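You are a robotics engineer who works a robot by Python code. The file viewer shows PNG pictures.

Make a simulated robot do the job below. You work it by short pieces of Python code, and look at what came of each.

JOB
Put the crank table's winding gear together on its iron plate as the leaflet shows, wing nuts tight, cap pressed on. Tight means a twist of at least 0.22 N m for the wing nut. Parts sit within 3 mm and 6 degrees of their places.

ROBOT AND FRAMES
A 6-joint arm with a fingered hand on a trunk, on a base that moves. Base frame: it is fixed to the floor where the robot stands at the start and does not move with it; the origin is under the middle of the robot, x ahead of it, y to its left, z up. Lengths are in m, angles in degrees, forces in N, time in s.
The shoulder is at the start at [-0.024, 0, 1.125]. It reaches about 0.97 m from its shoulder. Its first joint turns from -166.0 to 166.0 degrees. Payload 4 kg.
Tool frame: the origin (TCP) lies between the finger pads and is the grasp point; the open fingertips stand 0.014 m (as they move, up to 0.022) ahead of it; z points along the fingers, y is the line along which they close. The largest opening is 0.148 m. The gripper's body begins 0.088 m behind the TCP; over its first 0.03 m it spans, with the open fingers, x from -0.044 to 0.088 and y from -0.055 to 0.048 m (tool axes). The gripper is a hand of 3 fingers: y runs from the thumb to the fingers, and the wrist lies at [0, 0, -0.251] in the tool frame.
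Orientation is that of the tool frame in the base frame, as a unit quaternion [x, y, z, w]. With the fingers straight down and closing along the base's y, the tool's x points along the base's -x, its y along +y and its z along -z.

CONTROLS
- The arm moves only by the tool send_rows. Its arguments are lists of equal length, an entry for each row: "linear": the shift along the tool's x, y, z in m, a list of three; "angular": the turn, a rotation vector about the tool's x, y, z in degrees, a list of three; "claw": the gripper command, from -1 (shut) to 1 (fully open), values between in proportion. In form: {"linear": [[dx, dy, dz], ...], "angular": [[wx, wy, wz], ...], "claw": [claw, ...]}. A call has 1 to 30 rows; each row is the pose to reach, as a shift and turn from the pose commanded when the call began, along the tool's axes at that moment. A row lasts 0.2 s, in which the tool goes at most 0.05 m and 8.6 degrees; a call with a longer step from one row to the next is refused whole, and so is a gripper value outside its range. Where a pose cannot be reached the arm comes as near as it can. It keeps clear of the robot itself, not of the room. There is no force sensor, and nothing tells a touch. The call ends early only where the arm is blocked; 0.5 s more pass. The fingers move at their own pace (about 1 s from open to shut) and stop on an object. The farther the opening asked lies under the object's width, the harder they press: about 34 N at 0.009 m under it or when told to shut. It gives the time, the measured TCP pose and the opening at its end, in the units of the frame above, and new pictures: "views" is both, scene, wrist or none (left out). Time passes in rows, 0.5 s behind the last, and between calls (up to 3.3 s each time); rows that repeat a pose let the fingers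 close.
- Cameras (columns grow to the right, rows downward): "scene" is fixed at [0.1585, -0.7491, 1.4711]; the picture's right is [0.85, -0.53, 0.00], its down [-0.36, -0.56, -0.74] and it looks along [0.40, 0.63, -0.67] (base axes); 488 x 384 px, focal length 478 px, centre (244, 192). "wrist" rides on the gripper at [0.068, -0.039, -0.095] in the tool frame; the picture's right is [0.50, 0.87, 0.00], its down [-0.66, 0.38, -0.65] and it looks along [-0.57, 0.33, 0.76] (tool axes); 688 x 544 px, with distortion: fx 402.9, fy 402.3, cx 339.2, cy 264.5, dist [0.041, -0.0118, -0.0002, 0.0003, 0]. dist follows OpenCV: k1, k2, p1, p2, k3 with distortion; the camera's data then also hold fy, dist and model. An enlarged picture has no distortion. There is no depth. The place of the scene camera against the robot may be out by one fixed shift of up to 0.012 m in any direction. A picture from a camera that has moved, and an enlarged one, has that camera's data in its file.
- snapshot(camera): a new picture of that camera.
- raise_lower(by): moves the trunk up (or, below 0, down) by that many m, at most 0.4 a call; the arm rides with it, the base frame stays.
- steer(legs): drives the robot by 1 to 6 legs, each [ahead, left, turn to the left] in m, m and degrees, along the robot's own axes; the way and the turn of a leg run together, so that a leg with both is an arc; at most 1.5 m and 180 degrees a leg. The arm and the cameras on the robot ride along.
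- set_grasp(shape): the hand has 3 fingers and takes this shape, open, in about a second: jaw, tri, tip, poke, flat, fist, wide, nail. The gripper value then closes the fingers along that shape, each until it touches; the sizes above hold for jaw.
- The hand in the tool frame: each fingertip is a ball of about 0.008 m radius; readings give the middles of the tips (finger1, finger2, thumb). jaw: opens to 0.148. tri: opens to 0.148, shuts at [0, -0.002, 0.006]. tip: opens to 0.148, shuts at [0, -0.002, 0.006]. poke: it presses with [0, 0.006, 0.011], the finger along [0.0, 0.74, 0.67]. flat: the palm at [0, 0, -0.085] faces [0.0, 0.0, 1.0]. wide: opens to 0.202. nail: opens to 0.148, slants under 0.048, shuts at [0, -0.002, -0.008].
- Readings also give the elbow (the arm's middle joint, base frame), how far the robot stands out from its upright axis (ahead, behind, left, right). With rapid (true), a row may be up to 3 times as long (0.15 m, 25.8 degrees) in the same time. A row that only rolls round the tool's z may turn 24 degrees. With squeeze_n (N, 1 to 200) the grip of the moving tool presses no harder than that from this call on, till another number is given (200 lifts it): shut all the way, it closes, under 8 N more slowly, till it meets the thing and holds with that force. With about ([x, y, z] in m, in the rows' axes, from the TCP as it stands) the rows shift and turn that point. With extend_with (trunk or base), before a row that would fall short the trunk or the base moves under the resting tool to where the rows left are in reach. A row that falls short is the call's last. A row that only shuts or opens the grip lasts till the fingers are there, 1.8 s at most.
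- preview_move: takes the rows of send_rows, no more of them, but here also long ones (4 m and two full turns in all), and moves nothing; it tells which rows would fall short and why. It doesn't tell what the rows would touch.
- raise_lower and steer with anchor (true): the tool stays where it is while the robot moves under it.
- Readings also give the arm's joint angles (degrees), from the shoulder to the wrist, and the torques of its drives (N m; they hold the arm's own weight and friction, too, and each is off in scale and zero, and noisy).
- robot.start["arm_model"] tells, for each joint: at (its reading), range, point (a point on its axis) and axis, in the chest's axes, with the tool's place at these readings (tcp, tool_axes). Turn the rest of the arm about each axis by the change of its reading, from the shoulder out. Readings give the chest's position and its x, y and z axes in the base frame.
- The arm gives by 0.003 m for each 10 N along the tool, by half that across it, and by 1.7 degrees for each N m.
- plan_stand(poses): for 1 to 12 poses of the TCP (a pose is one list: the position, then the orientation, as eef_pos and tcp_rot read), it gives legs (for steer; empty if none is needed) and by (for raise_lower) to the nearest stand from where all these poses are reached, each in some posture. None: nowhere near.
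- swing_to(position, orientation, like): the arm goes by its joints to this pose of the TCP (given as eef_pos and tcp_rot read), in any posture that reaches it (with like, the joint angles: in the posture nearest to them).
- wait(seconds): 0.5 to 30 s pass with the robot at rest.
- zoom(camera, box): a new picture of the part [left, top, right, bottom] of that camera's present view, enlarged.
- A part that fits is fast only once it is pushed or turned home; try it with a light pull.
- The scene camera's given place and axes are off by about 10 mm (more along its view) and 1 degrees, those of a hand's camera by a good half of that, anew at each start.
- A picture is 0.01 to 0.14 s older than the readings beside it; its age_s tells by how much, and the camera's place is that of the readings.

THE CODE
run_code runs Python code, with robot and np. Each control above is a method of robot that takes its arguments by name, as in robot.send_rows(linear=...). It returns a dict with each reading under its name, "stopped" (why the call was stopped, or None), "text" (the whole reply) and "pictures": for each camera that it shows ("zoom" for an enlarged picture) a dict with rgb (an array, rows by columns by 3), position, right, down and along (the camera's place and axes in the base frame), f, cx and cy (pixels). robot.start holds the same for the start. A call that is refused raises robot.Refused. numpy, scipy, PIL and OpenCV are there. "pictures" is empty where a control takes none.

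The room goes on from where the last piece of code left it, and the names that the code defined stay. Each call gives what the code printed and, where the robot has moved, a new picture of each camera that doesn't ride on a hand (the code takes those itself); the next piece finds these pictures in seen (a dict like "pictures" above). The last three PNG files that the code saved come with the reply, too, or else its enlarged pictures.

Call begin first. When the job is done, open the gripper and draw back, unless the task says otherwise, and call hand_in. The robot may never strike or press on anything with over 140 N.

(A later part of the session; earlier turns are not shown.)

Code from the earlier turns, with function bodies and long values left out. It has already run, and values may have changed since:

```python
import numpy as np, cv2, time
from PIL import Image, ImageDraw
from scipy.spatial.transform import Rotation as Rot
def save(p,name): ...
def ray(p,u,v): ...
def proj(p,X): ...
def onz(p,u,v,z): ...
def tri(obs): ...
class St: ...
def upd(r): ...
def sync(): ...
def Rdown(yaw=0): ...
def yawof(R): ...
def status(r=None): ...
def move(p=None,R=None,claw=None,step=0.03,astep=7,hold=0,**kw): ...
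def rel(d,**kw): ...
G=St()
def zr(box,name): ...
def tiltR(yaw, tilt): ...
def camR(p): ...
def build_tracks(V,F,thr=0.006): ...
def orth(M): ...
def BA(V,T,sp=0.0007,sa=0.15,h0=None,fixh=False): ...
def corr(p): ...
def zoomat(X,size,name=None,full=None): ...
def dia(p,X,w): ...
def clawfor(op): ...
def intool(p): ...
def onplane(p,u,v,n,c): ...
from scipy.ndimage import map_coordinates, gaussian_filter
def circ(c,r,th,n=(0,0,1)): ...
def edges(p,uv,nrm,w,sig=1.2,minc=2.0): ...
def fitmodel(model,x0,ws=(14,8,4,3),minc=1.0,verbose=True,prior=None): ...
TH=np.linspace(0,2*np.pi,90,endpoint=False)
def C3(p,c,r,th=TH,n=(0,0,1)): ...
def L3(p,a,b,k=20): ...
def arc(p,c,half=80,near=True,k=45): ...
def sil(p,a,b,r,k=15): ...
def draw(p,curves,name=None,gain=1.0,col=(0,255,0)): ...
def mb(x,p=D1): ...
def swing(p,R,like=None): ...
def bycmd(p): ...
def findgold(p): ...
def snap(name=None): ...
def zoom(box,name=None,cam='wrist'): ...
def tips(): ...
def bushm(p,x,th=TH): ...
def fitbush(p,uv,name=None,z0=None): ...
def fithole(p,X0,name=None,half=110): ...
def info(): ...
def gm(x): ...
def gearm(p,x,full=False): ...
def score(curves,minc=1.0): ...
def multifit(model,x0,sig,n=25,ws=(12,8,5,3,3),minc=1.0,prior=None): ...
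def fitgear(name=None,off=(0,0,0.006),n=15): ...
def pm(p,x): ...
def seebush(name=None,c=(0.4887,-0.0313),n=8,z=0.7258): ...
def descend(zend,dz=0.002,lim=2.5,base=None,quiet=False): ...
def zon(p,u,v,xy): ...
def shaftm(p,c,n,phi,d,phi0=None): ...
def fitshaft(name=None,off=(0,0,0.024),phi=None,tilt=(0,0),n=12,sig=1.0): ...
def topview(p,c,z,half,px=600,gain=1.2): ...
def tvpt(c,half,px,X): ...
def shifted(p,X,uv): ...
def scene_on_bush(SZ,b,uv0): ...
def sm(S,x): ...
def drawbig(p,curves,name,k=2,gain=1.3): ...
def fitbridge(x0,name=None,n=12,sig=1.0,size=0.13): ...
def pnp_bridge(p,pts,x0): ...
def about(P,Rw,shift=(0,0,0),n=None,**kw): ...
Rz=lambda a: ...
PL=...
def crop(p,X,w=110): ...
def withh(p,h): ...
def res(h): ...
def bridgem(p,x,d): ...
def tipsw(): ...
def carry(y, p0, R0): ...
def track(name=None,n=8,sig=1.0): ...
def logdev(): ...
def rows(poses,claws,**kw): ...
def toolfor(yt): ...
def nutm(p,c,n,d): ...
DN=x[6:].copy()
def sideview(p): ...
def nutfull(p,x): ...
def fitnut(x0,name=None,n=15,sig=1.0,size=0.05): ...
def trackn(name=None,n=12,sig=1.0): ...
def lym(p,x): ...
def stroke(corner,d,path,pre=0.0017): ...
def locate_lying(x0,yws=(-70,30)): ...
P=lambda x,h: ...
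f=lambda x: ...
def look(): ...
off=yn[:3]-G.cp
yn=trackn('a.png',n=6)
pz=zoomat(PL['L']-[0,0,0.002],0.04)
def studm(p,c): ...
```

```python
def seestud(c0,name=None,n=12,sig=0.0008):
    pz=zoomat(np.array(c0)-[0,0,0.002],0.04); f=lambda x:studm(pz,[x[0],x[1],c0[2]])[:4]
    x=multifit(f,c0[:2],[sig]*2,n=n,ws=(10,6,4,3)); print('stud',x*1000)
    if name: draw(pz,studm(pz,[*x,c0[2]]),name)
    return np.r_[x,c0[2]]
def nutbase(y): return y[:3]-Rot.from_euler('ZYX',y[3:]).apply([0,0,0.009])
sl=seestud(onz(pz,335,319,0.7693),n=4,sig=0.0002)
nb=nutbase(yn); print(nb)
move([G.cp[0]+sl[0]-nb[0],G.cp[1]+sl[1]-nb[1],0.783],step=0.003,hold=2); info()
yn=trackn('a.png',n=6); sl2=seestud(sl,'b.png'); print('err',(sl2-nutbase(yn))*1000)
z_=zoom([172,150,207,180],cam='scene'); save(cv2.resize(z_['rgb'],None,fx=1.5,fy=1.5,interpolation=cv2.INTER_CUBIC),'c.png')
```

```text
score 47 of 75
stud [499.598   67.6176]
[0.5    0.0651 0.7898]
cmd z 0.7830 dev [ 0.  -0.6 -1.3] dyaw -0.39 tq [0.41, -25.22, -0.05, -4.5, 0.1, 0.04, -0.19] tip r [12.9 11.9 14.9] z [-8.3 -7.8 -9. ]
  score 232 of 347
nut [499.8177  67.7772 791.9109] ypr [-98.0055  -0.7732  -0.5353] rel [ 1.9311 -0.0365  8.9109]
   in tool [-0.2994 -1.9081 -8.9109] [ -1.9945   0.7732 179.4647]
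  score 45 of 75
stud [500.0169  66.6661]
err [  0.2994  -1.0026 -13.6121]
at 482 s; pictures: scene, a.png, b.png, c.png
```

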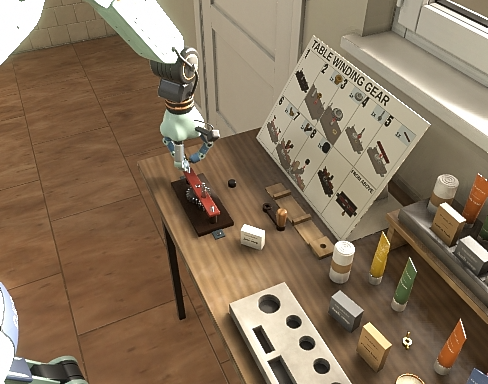

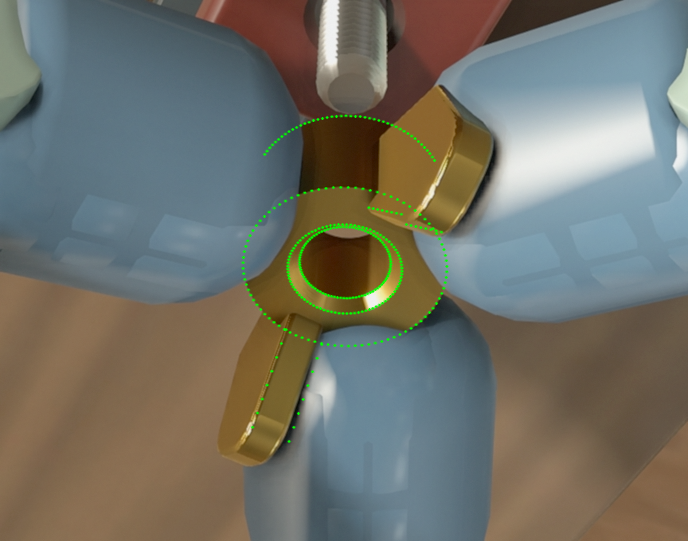

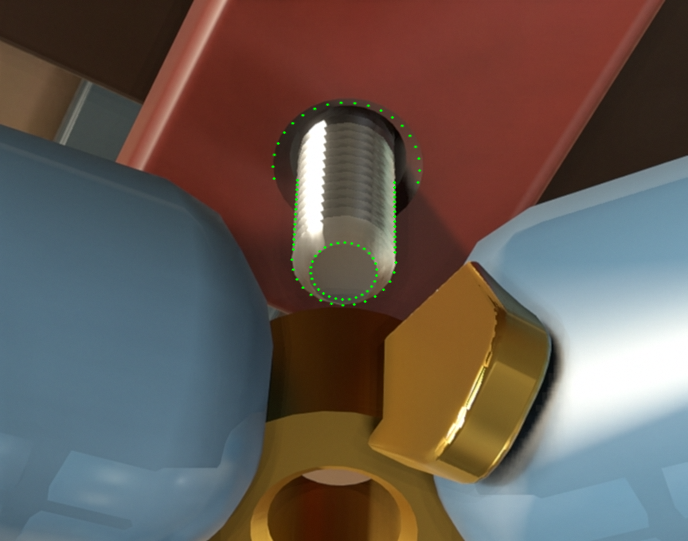

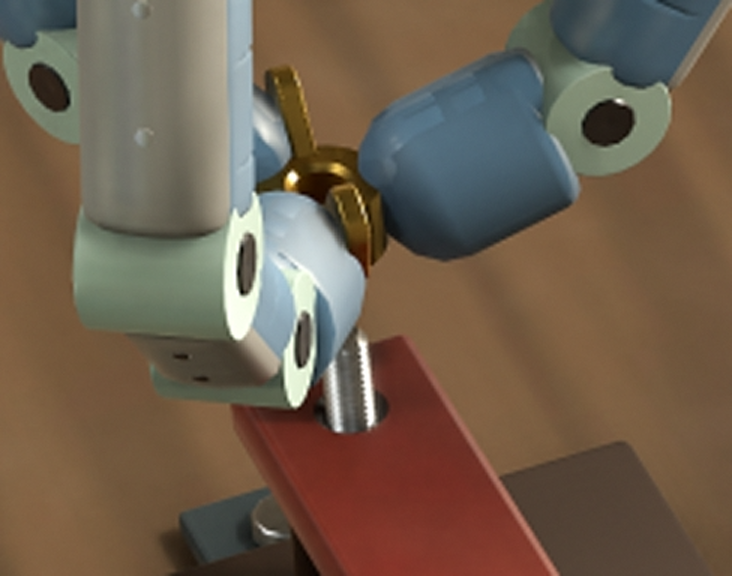

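```python
rel([0.0002,-0.0008,-0.004]); rel([0,0,-0.004]); rel([0,0,-0.003],hold=1); info()
def seehole(c0,name=None):
    pz=zoomat(np.array(c0)-[0,0,0.006],0.04); zc=c0[2]-0.0117
    f=lambda x:[C3(pz,[x[0],x[1],zc],0.0045,arc(pz,[x[0],x[1],zc],70,k=30))]
    x=multifit(f,c0[:2],[0.0006]*2,n=10,ws=(8,5,3),minc=0.5); print('hole',x*1000)
    if name: draw(pz,f(x)+studm(pz,[*nutbase(G.hold[0])[:2],c0[2]]),name,gain=1.3)
yn=trackn(n=5); print('base',nutbase(yn)*1000); seehole(sl2,'a.png')
b0=G.last['joint torques'][1]
ok=descend(0.764,0.001,1.2,base=-25.2); tipsw()
yn=trackn('b.png',n=8)
z_=zoom([172,150,207,180],cam='scene'); save(cv2.resize(z_['rgb'],None,fx=1.5,fy=1.5,interpolation=cv2.INTER_CUBIC),'c.png')
```

```text
cmd z 0.7720 dev [-0.2 -1.1 -0.9] dyaw -0.39 tq [-0.06, -26.13, 0.1, -4.23, 0.05, -0.08, -0.08] tip r [12.9 11.9 14.9] z [-8.3 -7.8 -9. ]
  score 238 of 347
nut [500.0112  66.9908 780.8855] ypr [-98.1196  -0.6717  -0.4667] rel [ 1.9246 -0.0229  8.8855]
   in tool [-0.3116 -1.8994 -8.8855] [ -1.8804   0.6717 179.5333]
base [499.9238  66.8967 771.8864]
  score 30 of 30
hole [499.4874  66.7055]
cmd z 0.7710 dev [ 0.5 -2.5 -0.8] dyaw -0.39 tq [0.07, -25.64, -0.02, -4.63, 0.05, -0.09, -0.13] tip r [12.9 11.9 14.9] z [-8.3 -7.8 -9. ]
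cmd z 0.7700 dev [ 1.  -1.1  0. ] dyaw -0.39 tq [0.01, -25.84, 0.0, -4.59, 0.05, -0.05, -0.12] tip r [12.9 11.9 14.9] z [-8.3 -7.8 -9. ]
cmd z 0.7690 dev [-0.4 -0.8  0. ] dyaw -0.39 tq [-0.33, -25.76, -0.02, -4.07, -0.03, -0.07, -0.09] tip r [12.9 11.9 14.9] z [-8.3 -7.8 -9. ]
cmd z 0.7680 dev [ 1.2 -2.   0.3] dyaw -0.39 tq [-0.32, -25.93, -0.02, -4.11, -0.03, -0.11, -0.08] tip r [12.9 11.9 14.9] z [-8.3 -7.8 -9. ]
cmd z 0.7670 dev [ 0.2 -2.2 -0.9] dyaw -0.39 tq [0.06, -25.68, -0.02, -4.54, 0.0, -0.04, -0.13] tip r [12.9 11.9 14.9] z [-8.3 -7.8 -9. ]
cmd z 0.7660 dev [ 0.5 -1.1 -1.2] dyaw -0.39 tq [0.09, -25.84, -0.05, -4.59, 0.04, -0.08, -0.12] tip r [12.9 11.9 14.9] z [-8.3 -7.8 -9. ]
cmd z 0.7650 dev [-0.2 -0.5 -1.1] dyaw -0.39 tq [0.04, -25.86, -0.08, -4.58, 0.04, -0.08, -0.11] tip r [12.9 11.9 14.9] z [-8.3 -7.8 -9. ]
cmd z 0.7640 dev [-1.  -1.1 -0.2] dyaw -0.39 tq [0.09, -25.83, -0.17, -4.43, 0.03, -0.08, -0.11] tip r [12.9 11.9 14.9] z [-8.3 -7.8 -9. ]
open 0.0111 [[11.2, 6.4, -8.3], [-10.5, 5.6, -7.8], [0.3, -14.9, -9.0]] gap 20.9 z [772.3 771.8 773. ]
  score 232 of 347
nut [500.0368  66.908  772.996 ] ypr [-98.124   -0.7699  -0.3577] rel [ 1.9502 -0.1057  8.996 ]
   in tool [-0.2345 -1.9389 -8.996 ] [ -1.876    0.7699 179.6423]
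at 488 s; pictures: scene, a.png, b.png, c.png
```

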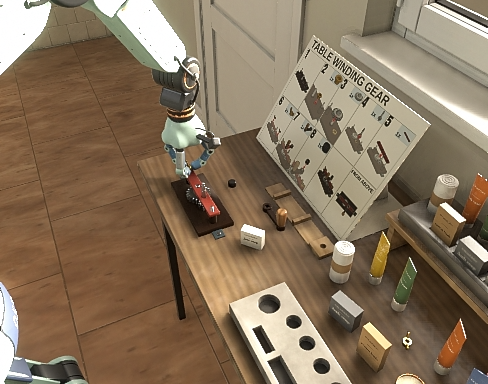

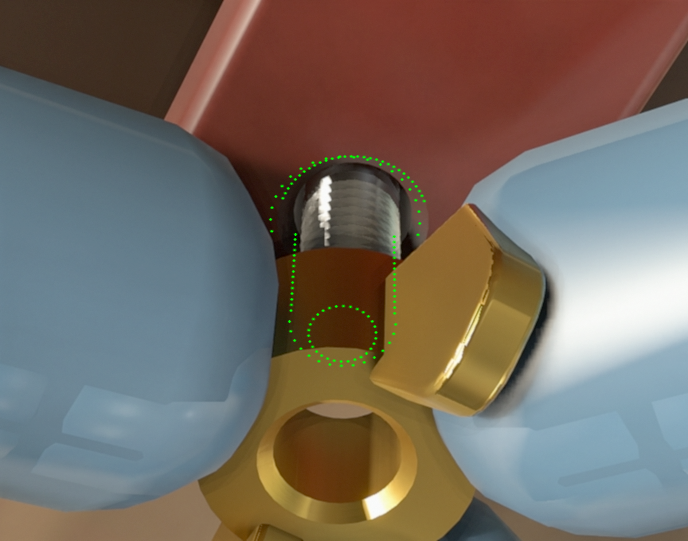

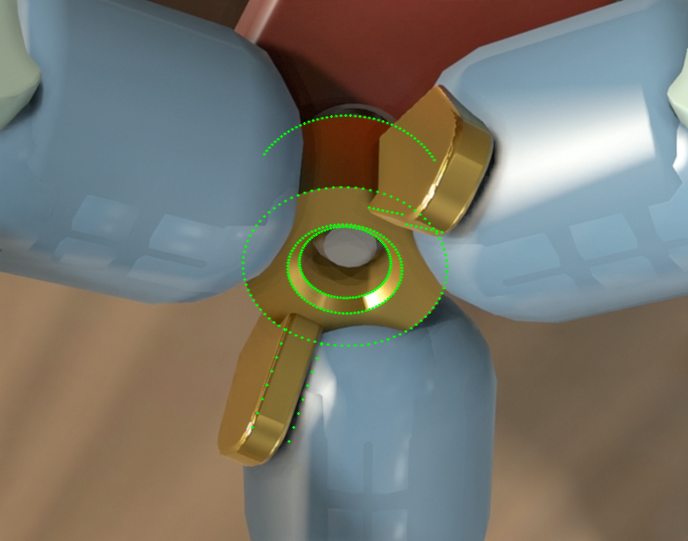

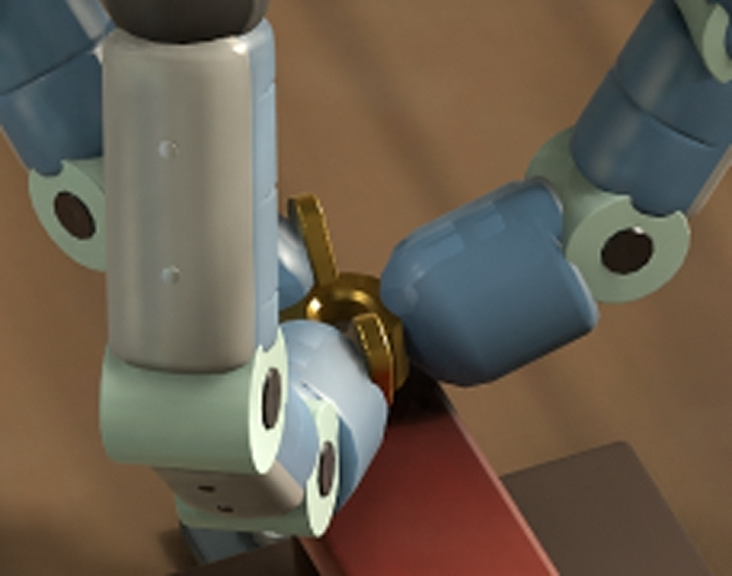

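```python
for k in range(8):
    rel([0,0,-0.001]); info(); yn=trackn(n=3)
    if G.last['joint torques'][1]>-24.6 or (yn[2]-G.cp[2])>0.0098: break
tipsw(); yn=trackn('b.png',n=6)
z_=zoom([172,150,207,180],cam='scene'); save(cv2.resize(z_['rgb'],None,fx=1.5,fy=1.5,interpolation=cv2.INTER_CUBIC),'c.png')
```

```text
cmd z 0.7630 dev [ 1.  -0.5 -1.5] dyaw -0.39 tq [-0.13, -26.71, 0.2, -4.67, 0.03, -0.3, -0.1] tip r [12.9 11.9 14.9] z [-8.3 -7.8 -9. ]
  score 204 of 347
nut [500.0383  66.9582 771.9953] ypr [-97.7517  -1.936   -0.5666] rel [ 1.9517 -0.0555  8.9953]
   in tool [-0.2842 -1.9317 -8.9953] [ -2.2483   1.936  179.4334]
cmd z 0.7620 dev [ 1.  -0.5 -0.5] dyaw -0.39 tq [-0.17, -26.21, -0.23, -4.22, -0.02, -0.25, -0.06] tip r [12.9 11.9 14.9] z [-8.3 -7.8 -9. ]
  score 199 of 347
nut [499.8756  66.8905 770.8275] ypr [-97.7382  -1.4296  -0.2558] rel [ 1.7889 -0.1232  8.8275]
   in tool [-0.1893 -1.7832 -8.8275] [ -2.2618   1.4296 179.7442]
cmd z 0.7610 dev [ 1.  -0.5  0.1] dyaw -0.39 tq [-0.17, -25.31, -0.02, -4.12, -0.01, -0.15, -0.07] tip r [12.9 11.9 14.9] z [-8.3 -7.8 -9. ]
  score 194 of 347
nut [499.8741  66.9571 769.858 ] ypr [-98.1345  -1.3249   0.1679] rel [ 1.7875 -0.0566  8.858 ]
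   in tool [-0.2546 -1.7701 -8.858 ] [  -1.8655    1.3249 -179.8321]
cmd z 0.7600 dev [ 0.1 -1.8  0.2] dyaw -0.39 tq [0.14, -24.08, -0.16, -3.53, 0.0, -0.18, -0.11] tip r [12.7 12.1 14.9] z [-9.2 -9.7 -9. ]
  score 200 of 347
nut [499.8932  66.9401 769.5133] ypr [-98.0652  -1.3621   0.1219] rel [ 1.8065 -0.0736  9.5133]
   in tool [-0.2412 -1.7919 -9.5133] [  -1.9348    1.3621 -179.8781]
open 0.0114 [[11.3, 5.8, -9.2], [-10.5, 6.0, -9.7], [0.3, -14.9, -9.0]] gap 20.8 z [769.2 769.7 769. ]
  score 219 of 347
nut [499.9374  66.7876 769.6066] ypr [-98.1008   0.1307  -0.2796] rel [ 1.8508 -0.2262  9.6066]
   in tool [-0.0986 -1.8619 -9.6066] [ -1.8992  -0.1307 179.7204]
at 489 s; pictures: scene, b.png, c.png
```

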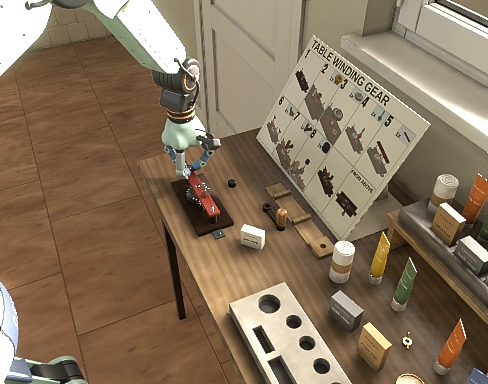

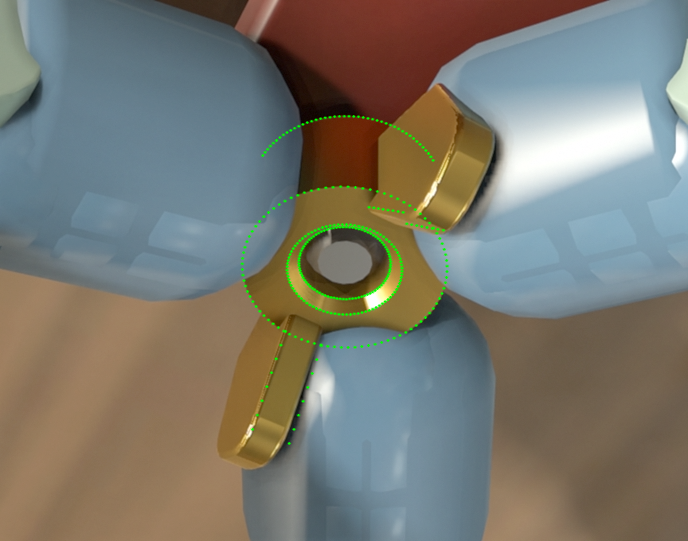

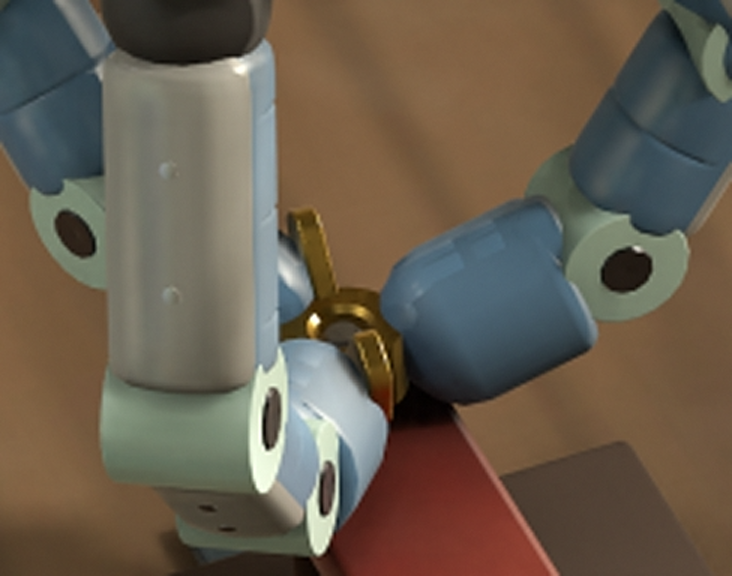

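```python
def turn(ang,axis,dz=0,step=7.5):
    P_=np.array([axis[0],axis[1],G.cp[2]]); n=int(np.ceil(abs(ang)/step)); p0=G.cp.copy(); R0=G.cR
    while n>0:
        k=min(n,18); a=ang*k/n
        about(P_,Rz(a),[0,0,dz*k/n],n=k); ang-=a; dz-=dz*k/n; n-=k
        if G.last['stopped']: break
def tq(): print('yaw %.1f'%yawof(G.cR),'q7',G.last['joint angles'][-1],end=' '); info()
axL=np.array([0.4999,0.0663])
ims=[]
for k in range(4):
    turn(-75,axL,dz=-0.0002); tq(); tipsw(); yn=trackn('a.png',n=5); ims.append(np.array(Image.open('a.png'))[::1,100:600])
save(np.hstack([cv2.resize(i,None,fx=0.7,fy=0.7,interpolation=cv2.INTER_AREA) for i in ims]),'a.png')
```

```text
yaw 5.0 q7 -68.9 cmd z 0.7598 dev [-1.  -0.8  0.3] dyaw 0.27 tq [0.05, -23.3, -0.07, -3.49, 0.22, 0.31, -0.13] tip r [12.1 11.5 14.9] z [-8.1 -8.5 -9. ]
open 0.0115 [[10.8, 5.5, -8.1], [-9.6, 6.3, -8.5], [0.3, -14.9, -9.0]] gap 20.8 z [767.9 768.3 768.8]
  score 213 of 347
nut [500.3642  66.3517 769.7851] ypr [-181.6866    0.1281    0.1139] rel [ 0.2441 -1.8846  9.9851]
   in tool [-0.0789 -1.8987 -9.9851] [   6.6866   -0.1281 -179.8861]
yaw -70.0 q7 6.4 cmd z 0.7596 dev [-0.1  0.3  0.3] dyaw 0.04 tq [0.44, -23.83, 0.05, -4.21, 0.19, -0.02, -0.1] tip r [13.1 12.2 14.3] z [-7.8 -8.5 -7.9]
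open 0.0112 [[11.2, 6.7, -7.8], [-9.9, 7.2, -8.5], [-0.2, -14.3, -7.9]] gap 21.2 z [767.4 768.1 767.5]
  score 211 of 347
nut [500.2778  66.0389 769.693 ] ypr [95.5921  0.0658  0.1593] rel [-1.5495 -0.5496 10.093 ]
   in tool [  0.0135  -1.644  -10.093 ] [  14.4079   -0.0658 -179.8407]
yaw -145.0 q7 81.5 cmd z 0.7594 dev [ 0.6 -1.6  0.8] dyaw -0.09 tq [-0.12, -24.23, 0.12, -3.41, 0.19, -0.1, -0.14] tip r [13.  11.9 14.5] z [-7.8 -8.3 -8. ]
open 0.0116 [[11.3, 6.4, -7.8], [-10.4, 5.8, -8.3], [-0.3, -14.5, -8.0]] gap 20.6 z [767.2 767.7 767.4]
  score 206 of 347
nut [499.4965  66.2283 769.8756] ypr [22.0549 -0.4832 -0.2069] rel [-1.181   1.7152 10.4756]
   in tool [  0.0164  -2.0824 -10.4756] [ 12.9451   0.4832 179.7931]
yaw 140.0 q7 156.5 cmd z 0.7592 dev [ 0.  -1.8 -0.5] dyaw -0.09 tq [0.23, -23.74, 0.09, -3.55, 0.01, -0.25, -0.12] tip r [11.4 11.9 14.5] z [-7.3 -8.3 -8. ]
open 0.0117 [[9.8, 5.9, -7.3], [-10.4, 5.8, -8.3], [-0.3, -14.5, -8.0]] gap 20.4 z [766.5 767.5 767.2]
  score 206 of 347
nut [499.6298  66.5688 769.739 ] ypr [-48.6483  -0.1316   0.1816] rel [ 1.2546  1.4824 10.539 ]
   in tool [  0.0082  -1.942  -10.539 ] [   8.6483    0.1316 -179.8184]
at 499 s; pictures: scene, a.png
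```

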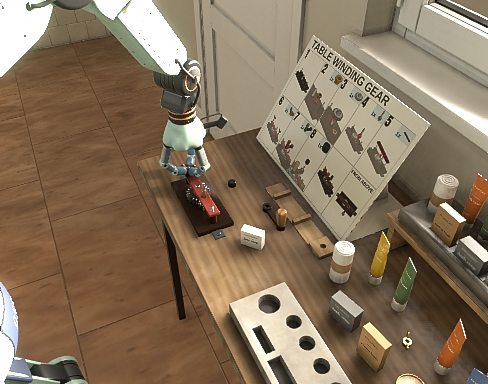

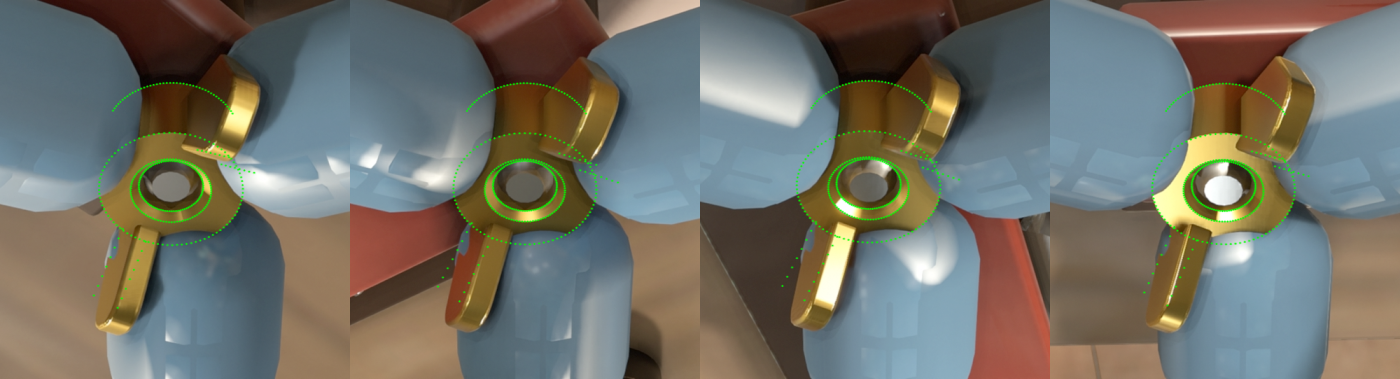

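```python
upd(robot.wait(seconds=0.5)); status(); tipsw(); tq()
def nutdepth(c0,name=None,n=8):
    p=zoomat(np.array(c0),0.03)
    def f(x):
        c=np.array(x[:3]); return nutm(p,c,[0,0,1],DN)[:3]+[C3(p,c+[0,0,x[3]],0.0019,TH[::2])]
    x=multifit(f,[*c0,getattr(G,'dep',-0.0008)],[4e-4,4e-4,3e-4,4e-4],n=n,ws=(14,8,5,3,3),minc=0.6)
    print('nut top',x[:3]*1000,'stud tip over nut top %.2f'%(x[3]*1000)); G.dep=x[3]
    if name: draw(p,f(x),name,gain=1.3)
    return x,p
x,p=nutdepth(yn[:3],'a.png',n=14)
z_=zoom([172,150,207,185],cam='scene'); save(cv2.resize(z_['rgb'],None,fx=1.5,fy=1.5,interpolation=cv2.INTER_CUBIC),'c.png')
```

```text
t 499.3 p [0.4984 0.0633 0.7587] yaw 139.9 z-axis [ 0.004 -0.001 -1.   ] open 0.0118 stop None q [-22.0, 52.5, 0.0, 86.3, -5.5, 33.8, 156.5]
open 0.0118 [[9.9, 6.4, -8.6], [-9.8, 6.0, -9.0], [-0.3, -14.5, -8.0]] gap 20.7 z [767.8 768.2 767.2]
yaw 140.0 q7 156.5 cmd z 0.7592 dev [ 0.  -1.8 -0.5] dyaw -0.09 tq [0.02, -23.81, -0.12, -3.54, 0.1, -0.05, -0.06] tip r [11.8 11.5 14.5] z [-8.6 -9.  -8. ]
  score 213 of 315
nut top [499.4699  66.7683 769.974 ] stud tip over nut top 0.01
at 499 s; pictures: scene, a.png, c.png
```

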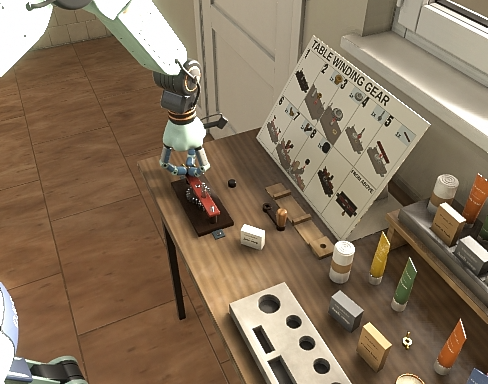

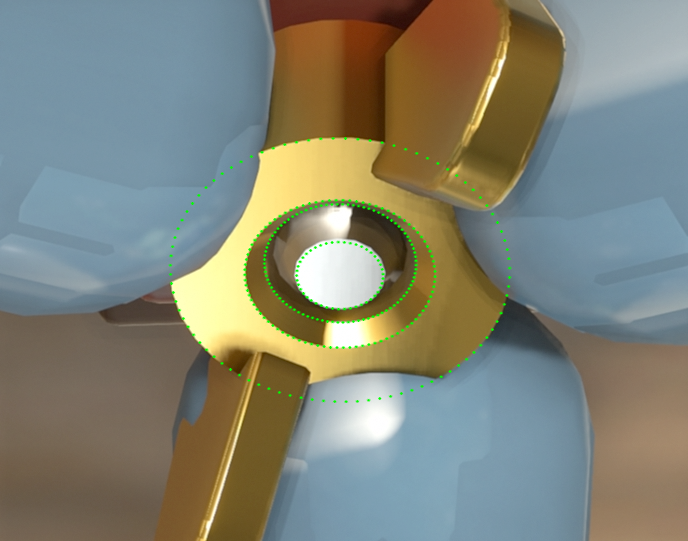

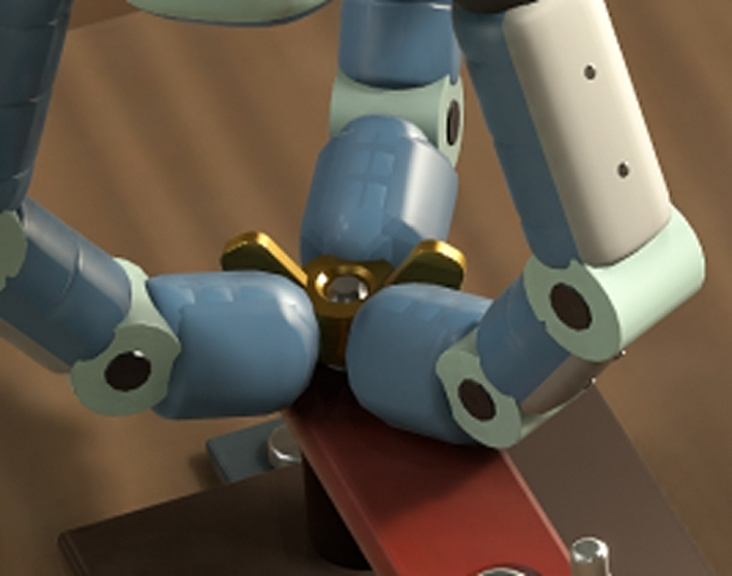

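```python
move(claw=clawfor(0.034),hold=3); rel([0,0,0.055],step=0.012)
upd(robot.set_grasp(shape='jaw')); G.claw=1
axL=np.array([0.4999,0.0661])
move([axL[0],axL[1],0.815],claw=clawfor(0.044),hold=4)
turn(300,axL); tq()
def wingaz(c,name=None,a0=None):
    p=zoomat(np.array(c),0.05); best=None
    def m(x):
        out=[]; R=Rot.from_euler('z',x[3]).as_matrix(); e,s,n=R.T; cc=np.array(x[:3])
        out=nutm(p,cc,[0,0,1],DN)[:2]
        for w in (1,-1):
            for side in (1,-1):
                out.append(L3(p,cc+w*e*0.0062+n*0.0006+side*s*0.0015,cc+w*e*0.0112+n*0.0072+side*s*0.0015,14))
                out.append(L3(p,cc+w*e*0.0153-n*0.002+side*s*0.0015,cc+w*e*0.0169+n*0.0035+side*s*0.0015,10))
        return out
    x=multifit(lambda x:m([*x,0])[:2],c,[4e-4,4e-4,3e-4],n=6,ws=(14,8,5,3),minc=0.7)
    A=np.arange(0,180,1.0) if a0 is None else a0+np.arange(-30,30,1.0)
    sc=[score(m([*x,np.radians(a)])[2:],1.0) for a in A]; a=A[int(np.argmax(gaussian_filter(np.array(sc,float),0.7)))]
    print('top',x*1000,'wing az',a%180,'score',max(sc))
    if name: draw(p,m([*x,np.radians(a)]),name,gain=1.3)
    return a%180,x
move([axL[0],axL[1],0.795],step=0.01,hold=1)
wa,x=wingaz([0.4999,0.0664,0.7693],'a.png',a0=140); x,p=nutdepth(x,'b.png')
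```

```text
yaw 80.0 q7 -144.3 cmd z 0.8150 dev [ 1.  -1.8 -1. ] dyaw 0.18 tq [-0.14, -24.93, 0.11, -4.77, 0.02, 0.03, -0.07] tip r [30.5 29.7 30.1] z [6.2 5.5 6.1]
  score 148 of 180
top [500.1298  66.4365 770.9135] wing az 144.0 score 28
  score 266 of 315
nut top [500.1224  66.4297 770.9483] stud tip over nut top -0.24
at 515 s; pictures: scene, a.png, b.png
```

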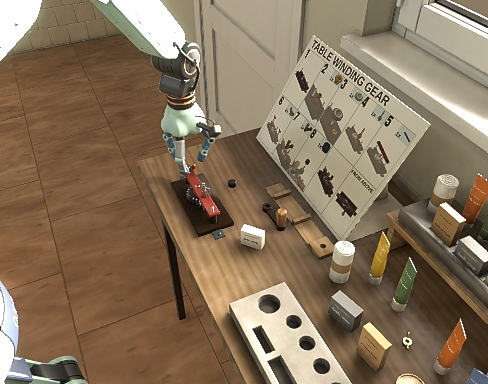

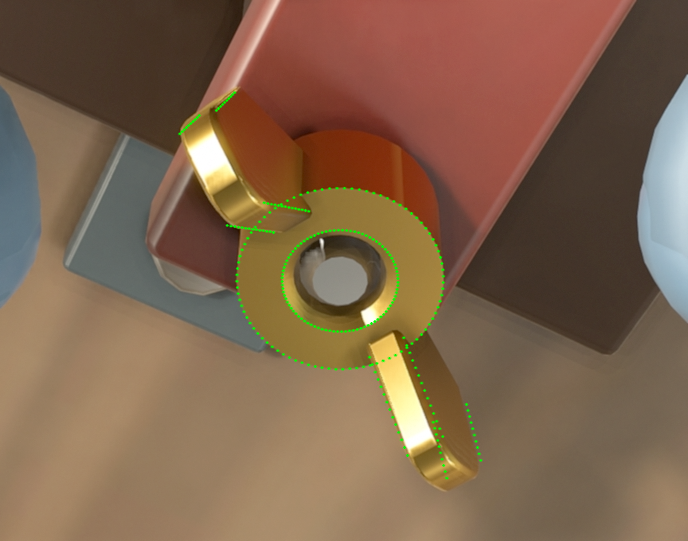

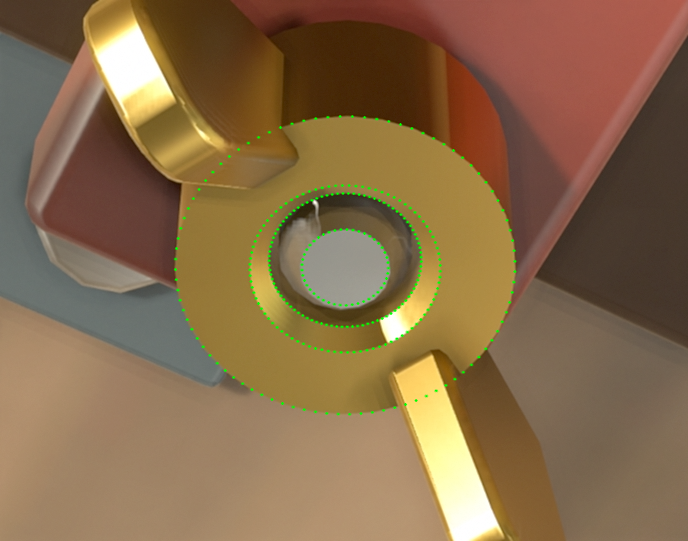

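```python
def nutdepth(c0,name=None,n=8):
    p=zoomat(np.array(c0),0.03)
    def f(x):
        c=np.array(x[:3]); return nutm(p,c,[0,0,1],DN)[:2]+[C3(p,c+[0,0,x[3]],0.002,TH[::2])]
    x=multifit(f,[*c0,G.dep],[4e-4,4e-4,3e-4,7e-4],n=n,ws=(14,8,5,3,3),minc=0.6)
    print('nut top',x[:3]*1000,'stud tip over nut top %.2f'%(x[3]*1000)); G.dep=x[3]
    if name: draw(p,f(x),name,gain=1.3)
    return x,p
T0=-0.11
def run_down(axis,total,chunk=30,lim=0.12,dz=0):
    done=0; log=[]
    while done<total-1e-6:
        a=min(chunk,total-done); turn(-a,axis,dz=dz*a/total); done+=a
        t=G.last['joint torques'][-1]-T0; log.append(round(t,2))
        if G.last['stopped'] or abs(t)>lim: break
    print('turned',done,'twist',log); return done
move([axL[0],axL[1],0.7748],step=0.007,hold=1); info()
move(claw=-1,squeeze_n=8,hold=4); tipsw(); info()
dn=run_down(axL,300,30); tq(); tipsw()
move(claw=clawfor(0.044),hold=3)
x,p=nutdepth([0.4999,0.066,0.769],'b.png',n=14); snap('a.png');
```

```text
cmd z 0.7748 dev [ 1.7 -0.7  0. ] dyaw 0.02 tq [0.14, -26.54, 0.14, -4.0, 0.02, -0.11, -0.07] tip r [30.5 29.7 30.1] z [6.2 5.5 6.1]
open 0.0128 [[11.3, 6.0, 5.7], [-10.5, 5.2, 5.3], [0.2, -14.0, 5.3]] gap 19.6 z [769.1 769.5 769.5]
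cmd z 0.7748 dev [ 1.5 -0.3 -0.3] dyaw 0.18 tq [1.01, -26.45, 0.1, -4.42, -0.15, 0.18, -0.09] tip r [12.8 11.7 14. ] z [5.7 5.3 5.3]
turned 300 twist [0.02, 0.02, 0.08, 0.0, -0.02, 0.01, 0.03, 0.06, -0.01, 0.02]
yaw 140.0 q7 156.0 cmd z 0.7748 dev [-0.4  0.3 -0.6] dyaw 0.27 tq [0.96, -28.72, 0.1, -6.92, -0.15, -0.56, -0.09] tip r [12.7 12.3 13.2] z [6.  4.7 5.4]
open 0.013 [[11.6, 5.1, 6.0], [-11.2, 5.2, 4.7], [-0.2, -13.2, 5.4]] gap 18.3 z [768.8 770.1 769.4]
  score 195 of 225
nut top [499.4894  66.1104 768.8033] stud tip over nut top 0.72
at 533 s; pictures: scene, b.png, a.png
```

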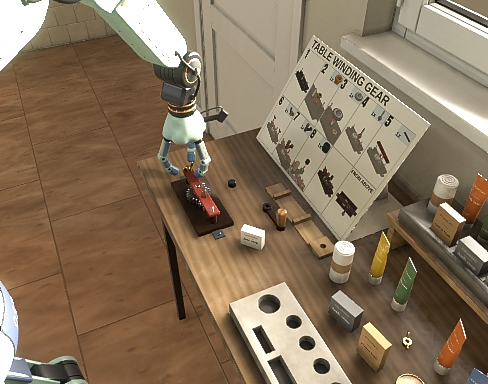

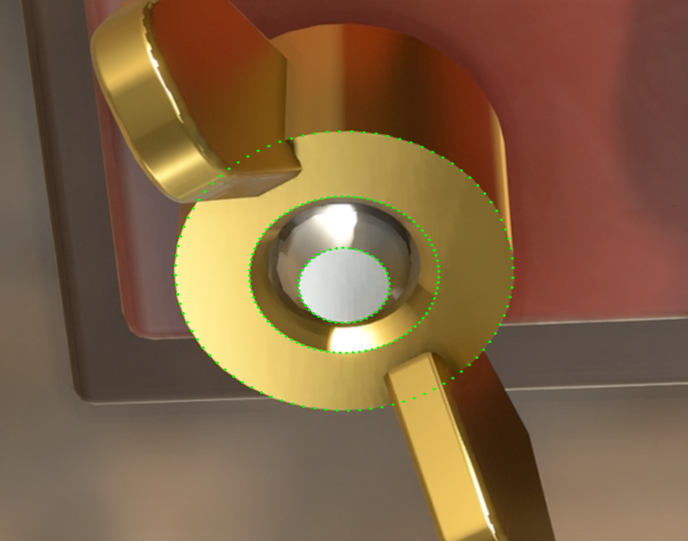

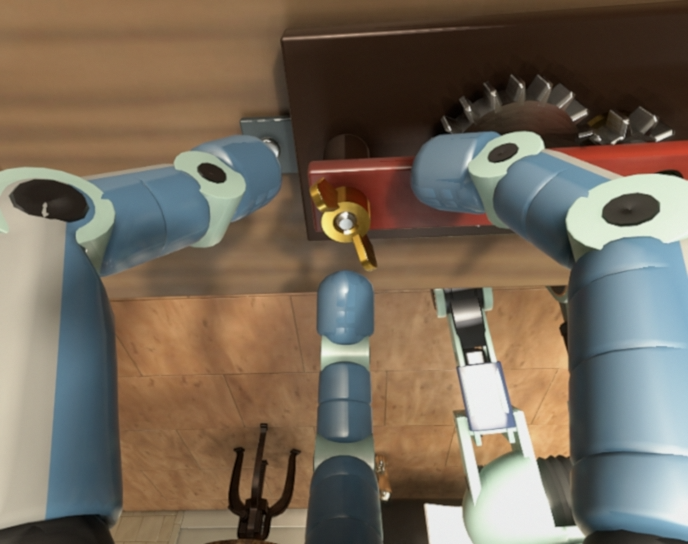

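```python
def rewind(axis,ang,z):
    move(claw=clawfor(0.046),hold=2); rel([0,0,0.004]); turn(ang,axis,step=8.4); move([axis[0],axis[1],z],hold=1)
for k in range(2):
    rewind(axL,300,0.7745)
    move(claw=-1,squeeze_n=8,hold=4)
    dn=run_down(axL,300,20,lim=0.13); tq(); tipsw()
    if dn<300: break
    move(claw=clawfor(0.044),hold=3)
    x,p=nutdepth([0.4999,0.066,0.768],'b.png',n=14)
zoomat([0.4999,0.066,0.767],0.06,'a.png');
```

```text
turned 300 twist [0.04, 0.03, 0.03, 0.02, 0.08, 0.03, 0.04, 0.05, 0.01, 0.08, 0.04, 0.02, 0.05, 0.0, 0.01]
yaw 140.0 q7 156.4 cmd z 0.7745 dev [ 0.6 -2.  -0.5] dyaw -0.24 tq [-0.17, -24.82, 0.03, -2.39, 0.25, 0.79, -0.1] tip r [12.7 13.2 11.4] z [6.8 6.3 5.6]
open 0.0072 [[11.5, 5.5, 6.8], [-11.3, 6.8, 6.3], [0.3, -11.4, 5.6]] gap 17.6 z [767.7 768.2 768.9]
  score 201 of 225
nut top [499.7616  66.509  768.7901] stud tip over nut top 1.55
turned 300 twist [0.0, 0.04, 0.06, 0.03, 0.04, 0.05, 0.02, 0.06, 0.03, 0.03, 0.01, 0.09, 0.01, 0.0, 0.06]
yaw 140.0 q7 155.8 cmd z 0.7745 dev [ 0.  -1.  -1.1] dyaw 0.23 tq [-0.65, -25.62, -0.05, -4.08, 0.21, -0.08, -0.05] tip r [12.  13.3 12.8] z [5.  5.5 6.4]
open 0.0109 [[10.2, 6.4, 5.0], [-10.9, 7.6, 5.5], [-0.3, -12.8, 6.4]] gap 19.8 z [769.5 769.  768.1]
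  score 200 of 225
nut top [499.5866  66.841  768.2687] stud tip over nut top 2.37
at 589 s; pictures: scene, b.png, a.png
```

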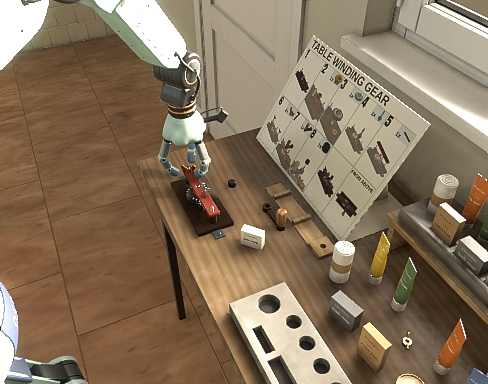

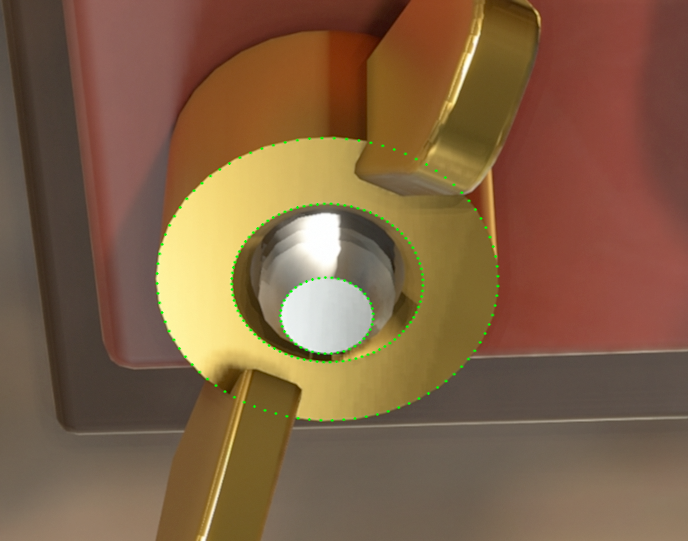

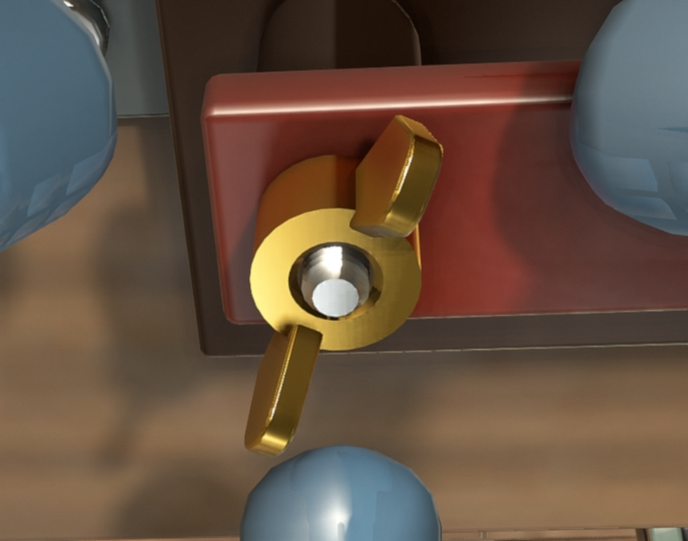

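```python
rewind(axL,300,0.7742)
move(claw=-1,squeeze_n=10,hold=4); tipsw()
dn=run_down(axL,300,10,lim=0.13); tq(); tipsw()
x,p=nutdepth([0.4999,0.0664,0.7675],'b.png',n=14); zoomat([0.4999,0.066,0.767],0.06,'a.png');
```

```text
open 0.0185 [[11.7, 6.8, 2.1], [-9.0, 5.7, 3.9], [-0.3, -11.4, 4.2]] gap 17.6 z [772.1 770.3 770. ]
turned 300 twist [0.06, 0.06, 0.05, 0.01, 0.06, 0.06, -0.01, 0.07, 0.04, 0.01, 0.04, -0.03, 0.05, 0.02, 0.03, -0.04, 0.08, 0.0, 0.09, 0.05, 0.06, 0.02, 0.06, 0.04, 0.02, 0.01, -0.01, 0.06, 0.1, 0.12]
yaw 140.0 q7 155.5 cmd z 0.7742 dev [-2.   0.9 -0.1] dyaw 0.48 tq [5.99, -25.55, 0.08, -5.1, -1.48, -0.57, 0.01] tip r [16.8  9.4 10.8] z [3.9 4.6 4.9]
open 0.0147 [[14.9, 7.7, 3.9], [-8.0, 5.0, 4.6], [0.5, -10.8, 4.9]] gap 17.1 z [770.3 769.6 769.3]
  score 54 of 225
nut top [501.3644  64.9979 770.9672] stud tip over nut top 2.65
at 625 s; pictures: scene, b.png, a.png
```

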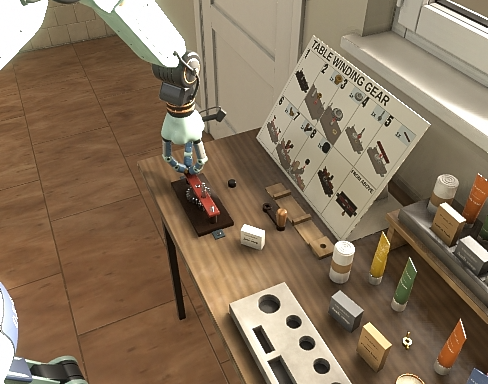

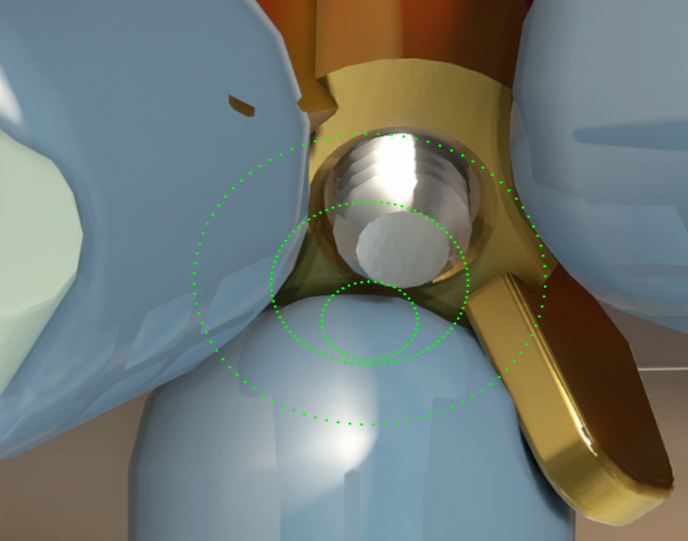

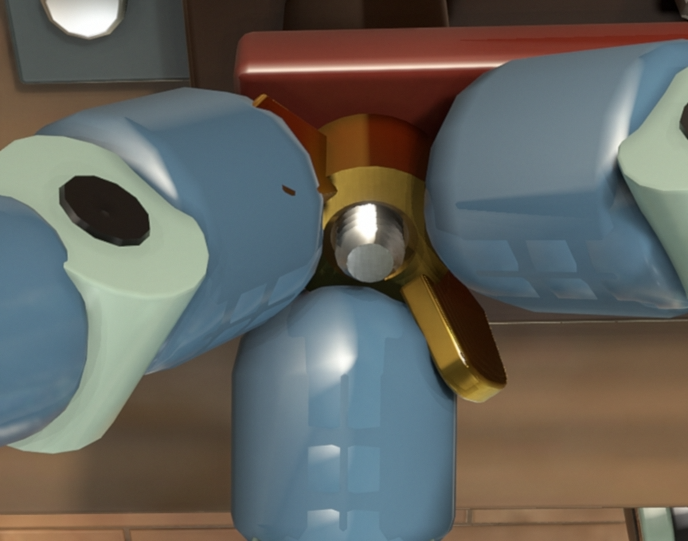

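```python
turn(12,axL); move(claw=clawfor(0.046),hold=3); rel([0,0,0.02],step=0.01)
turn(190,axL,step=8.4); turn(-10,axL); move([axL[0],axL[1],0.795],hold=1); tq()
def twist(n=8):
    v=[]
    for i in range(n):
        upd(robot.wait(seconds=0.5)); v.append(G.last['joint torques'])
    v=np.array(v); return v.mean(0),v.std(0)[-1]
Z0,sd=twist(16); print(Z0,sd)
wa,x=wingaz([0.4999,0.066,0.7667],'a.png',a0=35); x,p=nutdepth(x,'b.png',n=12)
z_=zoom([172,155,207,190],cam='scene'); save(cv2.resize(z_['rgb'],None,fx=1.5,fy=1.5,interpolation=cv2.INTER_CUBIC),'c.png')
```

```text
yaw -28.0 q7 -35.8 cmd z 0.7950 dev [-1.1 -0.7 -1.4] dyaw -0.13 tq [-0.25, -25.52, -0.03, -4.53, 0.08, 0.01, -0.16] tip r [30.8 31.3 30.5] z [5.9 6.3 5.4]
[ -0.0406 -25.3531   0.0163  -4.42     0.07     0.0269  -0.1169] 0.016092991486979666
  score 159 of 180
top [500.2033  66.6563 767.8851] wing az 32.0 score 30
  score 190 of 225
nut top [500.2817  66.6714 767.7542] stud tip over nut top 3.19
at 643 s; pictures: scene, a.png, b.png, c.png
```

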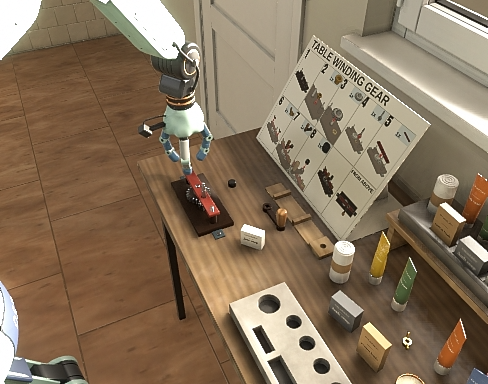

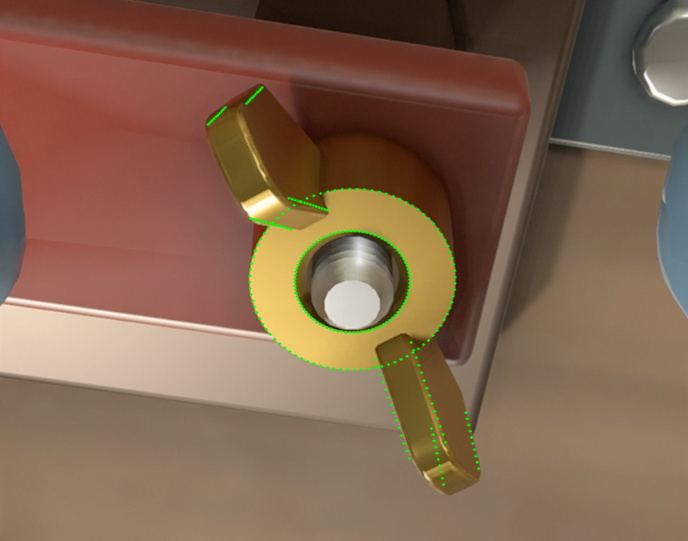

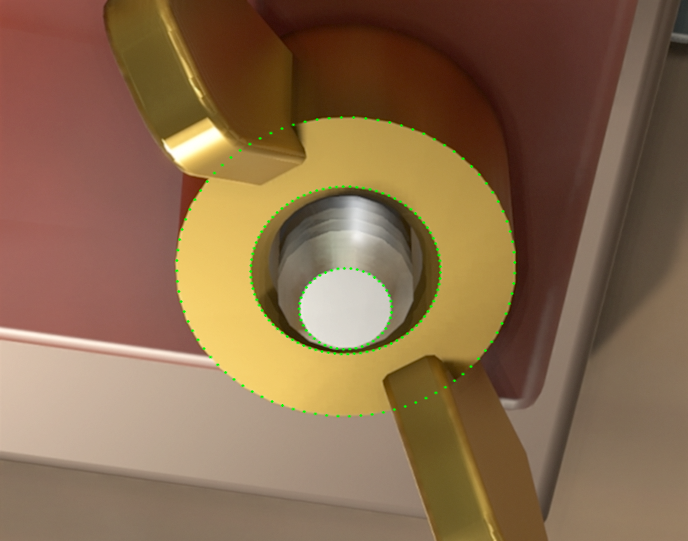

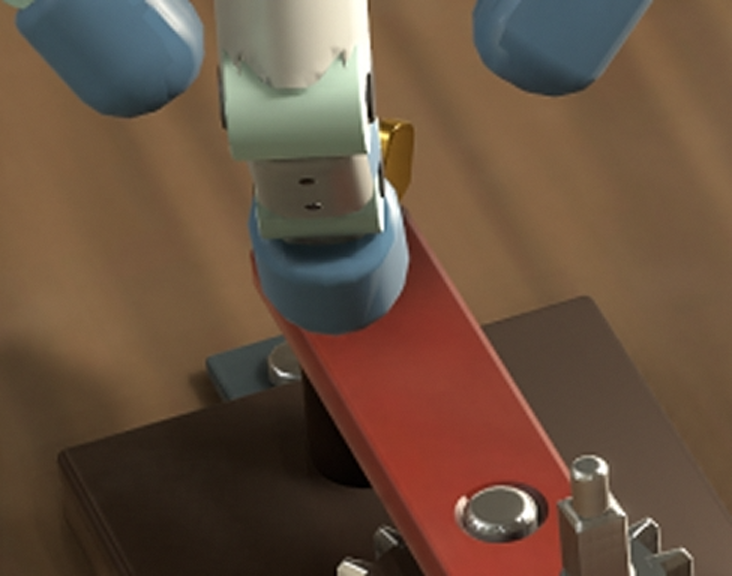

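```python
axL=np.array([0.5001,0.0663])
move([axL[0],axL[1],0.7745],step=0.007,hold=1)
move(claw=clawfor(0.013),squeeze_n=200,hold=4); tipsw()
def tighten(axis,target=0.36,maxang=48,step=4,n=3):
    a=0
    while a<maxang:
        turn(-step,axis,step=2); a+=step; m,sd=twist(n); dq=m-Z0; t=np.array(G.last['fingertips'])*1000
        print('ang',a,'twist %.3f'%dq[-1],'dq',dq[[0,1,3,4,5]].round(1),'dev',((G.p-G.cp)*1000).round(1),'dyaw %.2f'%(((yawof(G.R)-yawof(G.cR))+180)%360-180),'tips',t.round(0).tolist())
        if dq[-1]>target or G.last['stopped'] or np.abs(dq[:2]).max()>24: break
    return dq[-1]
tw=tighten(axL,0.36,24)
zoomat([0.4999,0.066,0.767],0.06,'a.png');
```

```text
open 0.0151 [[8.9, 5.1, 2.9], [-7.8, 3.0, 2.4], [0.3, -11.2, 3.5]] gap 15.2 z [771.6 772.1 771. ]
ang 4 twist 0.104 dq [-1.8  3.4  2.2  0.6  0.4] dev [ 1.8 -1.1  1.5] dyaw 0.31 tips [[10.0, 5.0, 3.0], [-7.0, 3.0, 3.0], [-1.0, -13.0, 4.0]]
ang 8 twist 0.120 dq [-1.7  3.1  1.8  0.6  0.2] dev [ 2.  -1.2  1.5] dyaw 0.36 tips [[10.0, 4.0, 3.0], [-8.0, 3.0, 2.0], [-1.0, -13.0, 4.0]]
ang 12 twist 0.110 dq [-2.9  3.5  2.4  0.9  0.5] dev [ 1.8 -1.4  1.6] dyaw 0.12 tips [[10.0, 4.0, 3.0], [-8.0, 3.0, 3.0], [-1.0, -13.0, 4.0]]
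ang 16 twist 0.130 dq [-3.   3.3  2.3  0.9  0.4] dev [ 1.2 -1.2  1.4] dyaw 0.31 tips [[10.0, 4.0, 3.0], [-8.0, 3.0, 3.0], [-1.0, -13.0, 4.0]]
ang 20 twist 0.150 dq [-2.7  3.4  2.3  0.9  0.4] dev [ 1.1 -1.4  1.4] dyaw 0.61 tips [[10.0, 5.0, 4.0], [-7.0, 3.0, 3.0], [-1.0, -13.0, 4.0]]
ang 24 twist 0.140 dq [-2.9  3.4  2.2  0.9  0.4] dev [ 1.  -1.7  1.4] dyaw 0.56 tips [[10.0, 5.0, 4.0], [-7.0, 3.0, 3.0], [-1.0, -13.0, 4.0]]
at 659 s; pictures: scene, a.png
```

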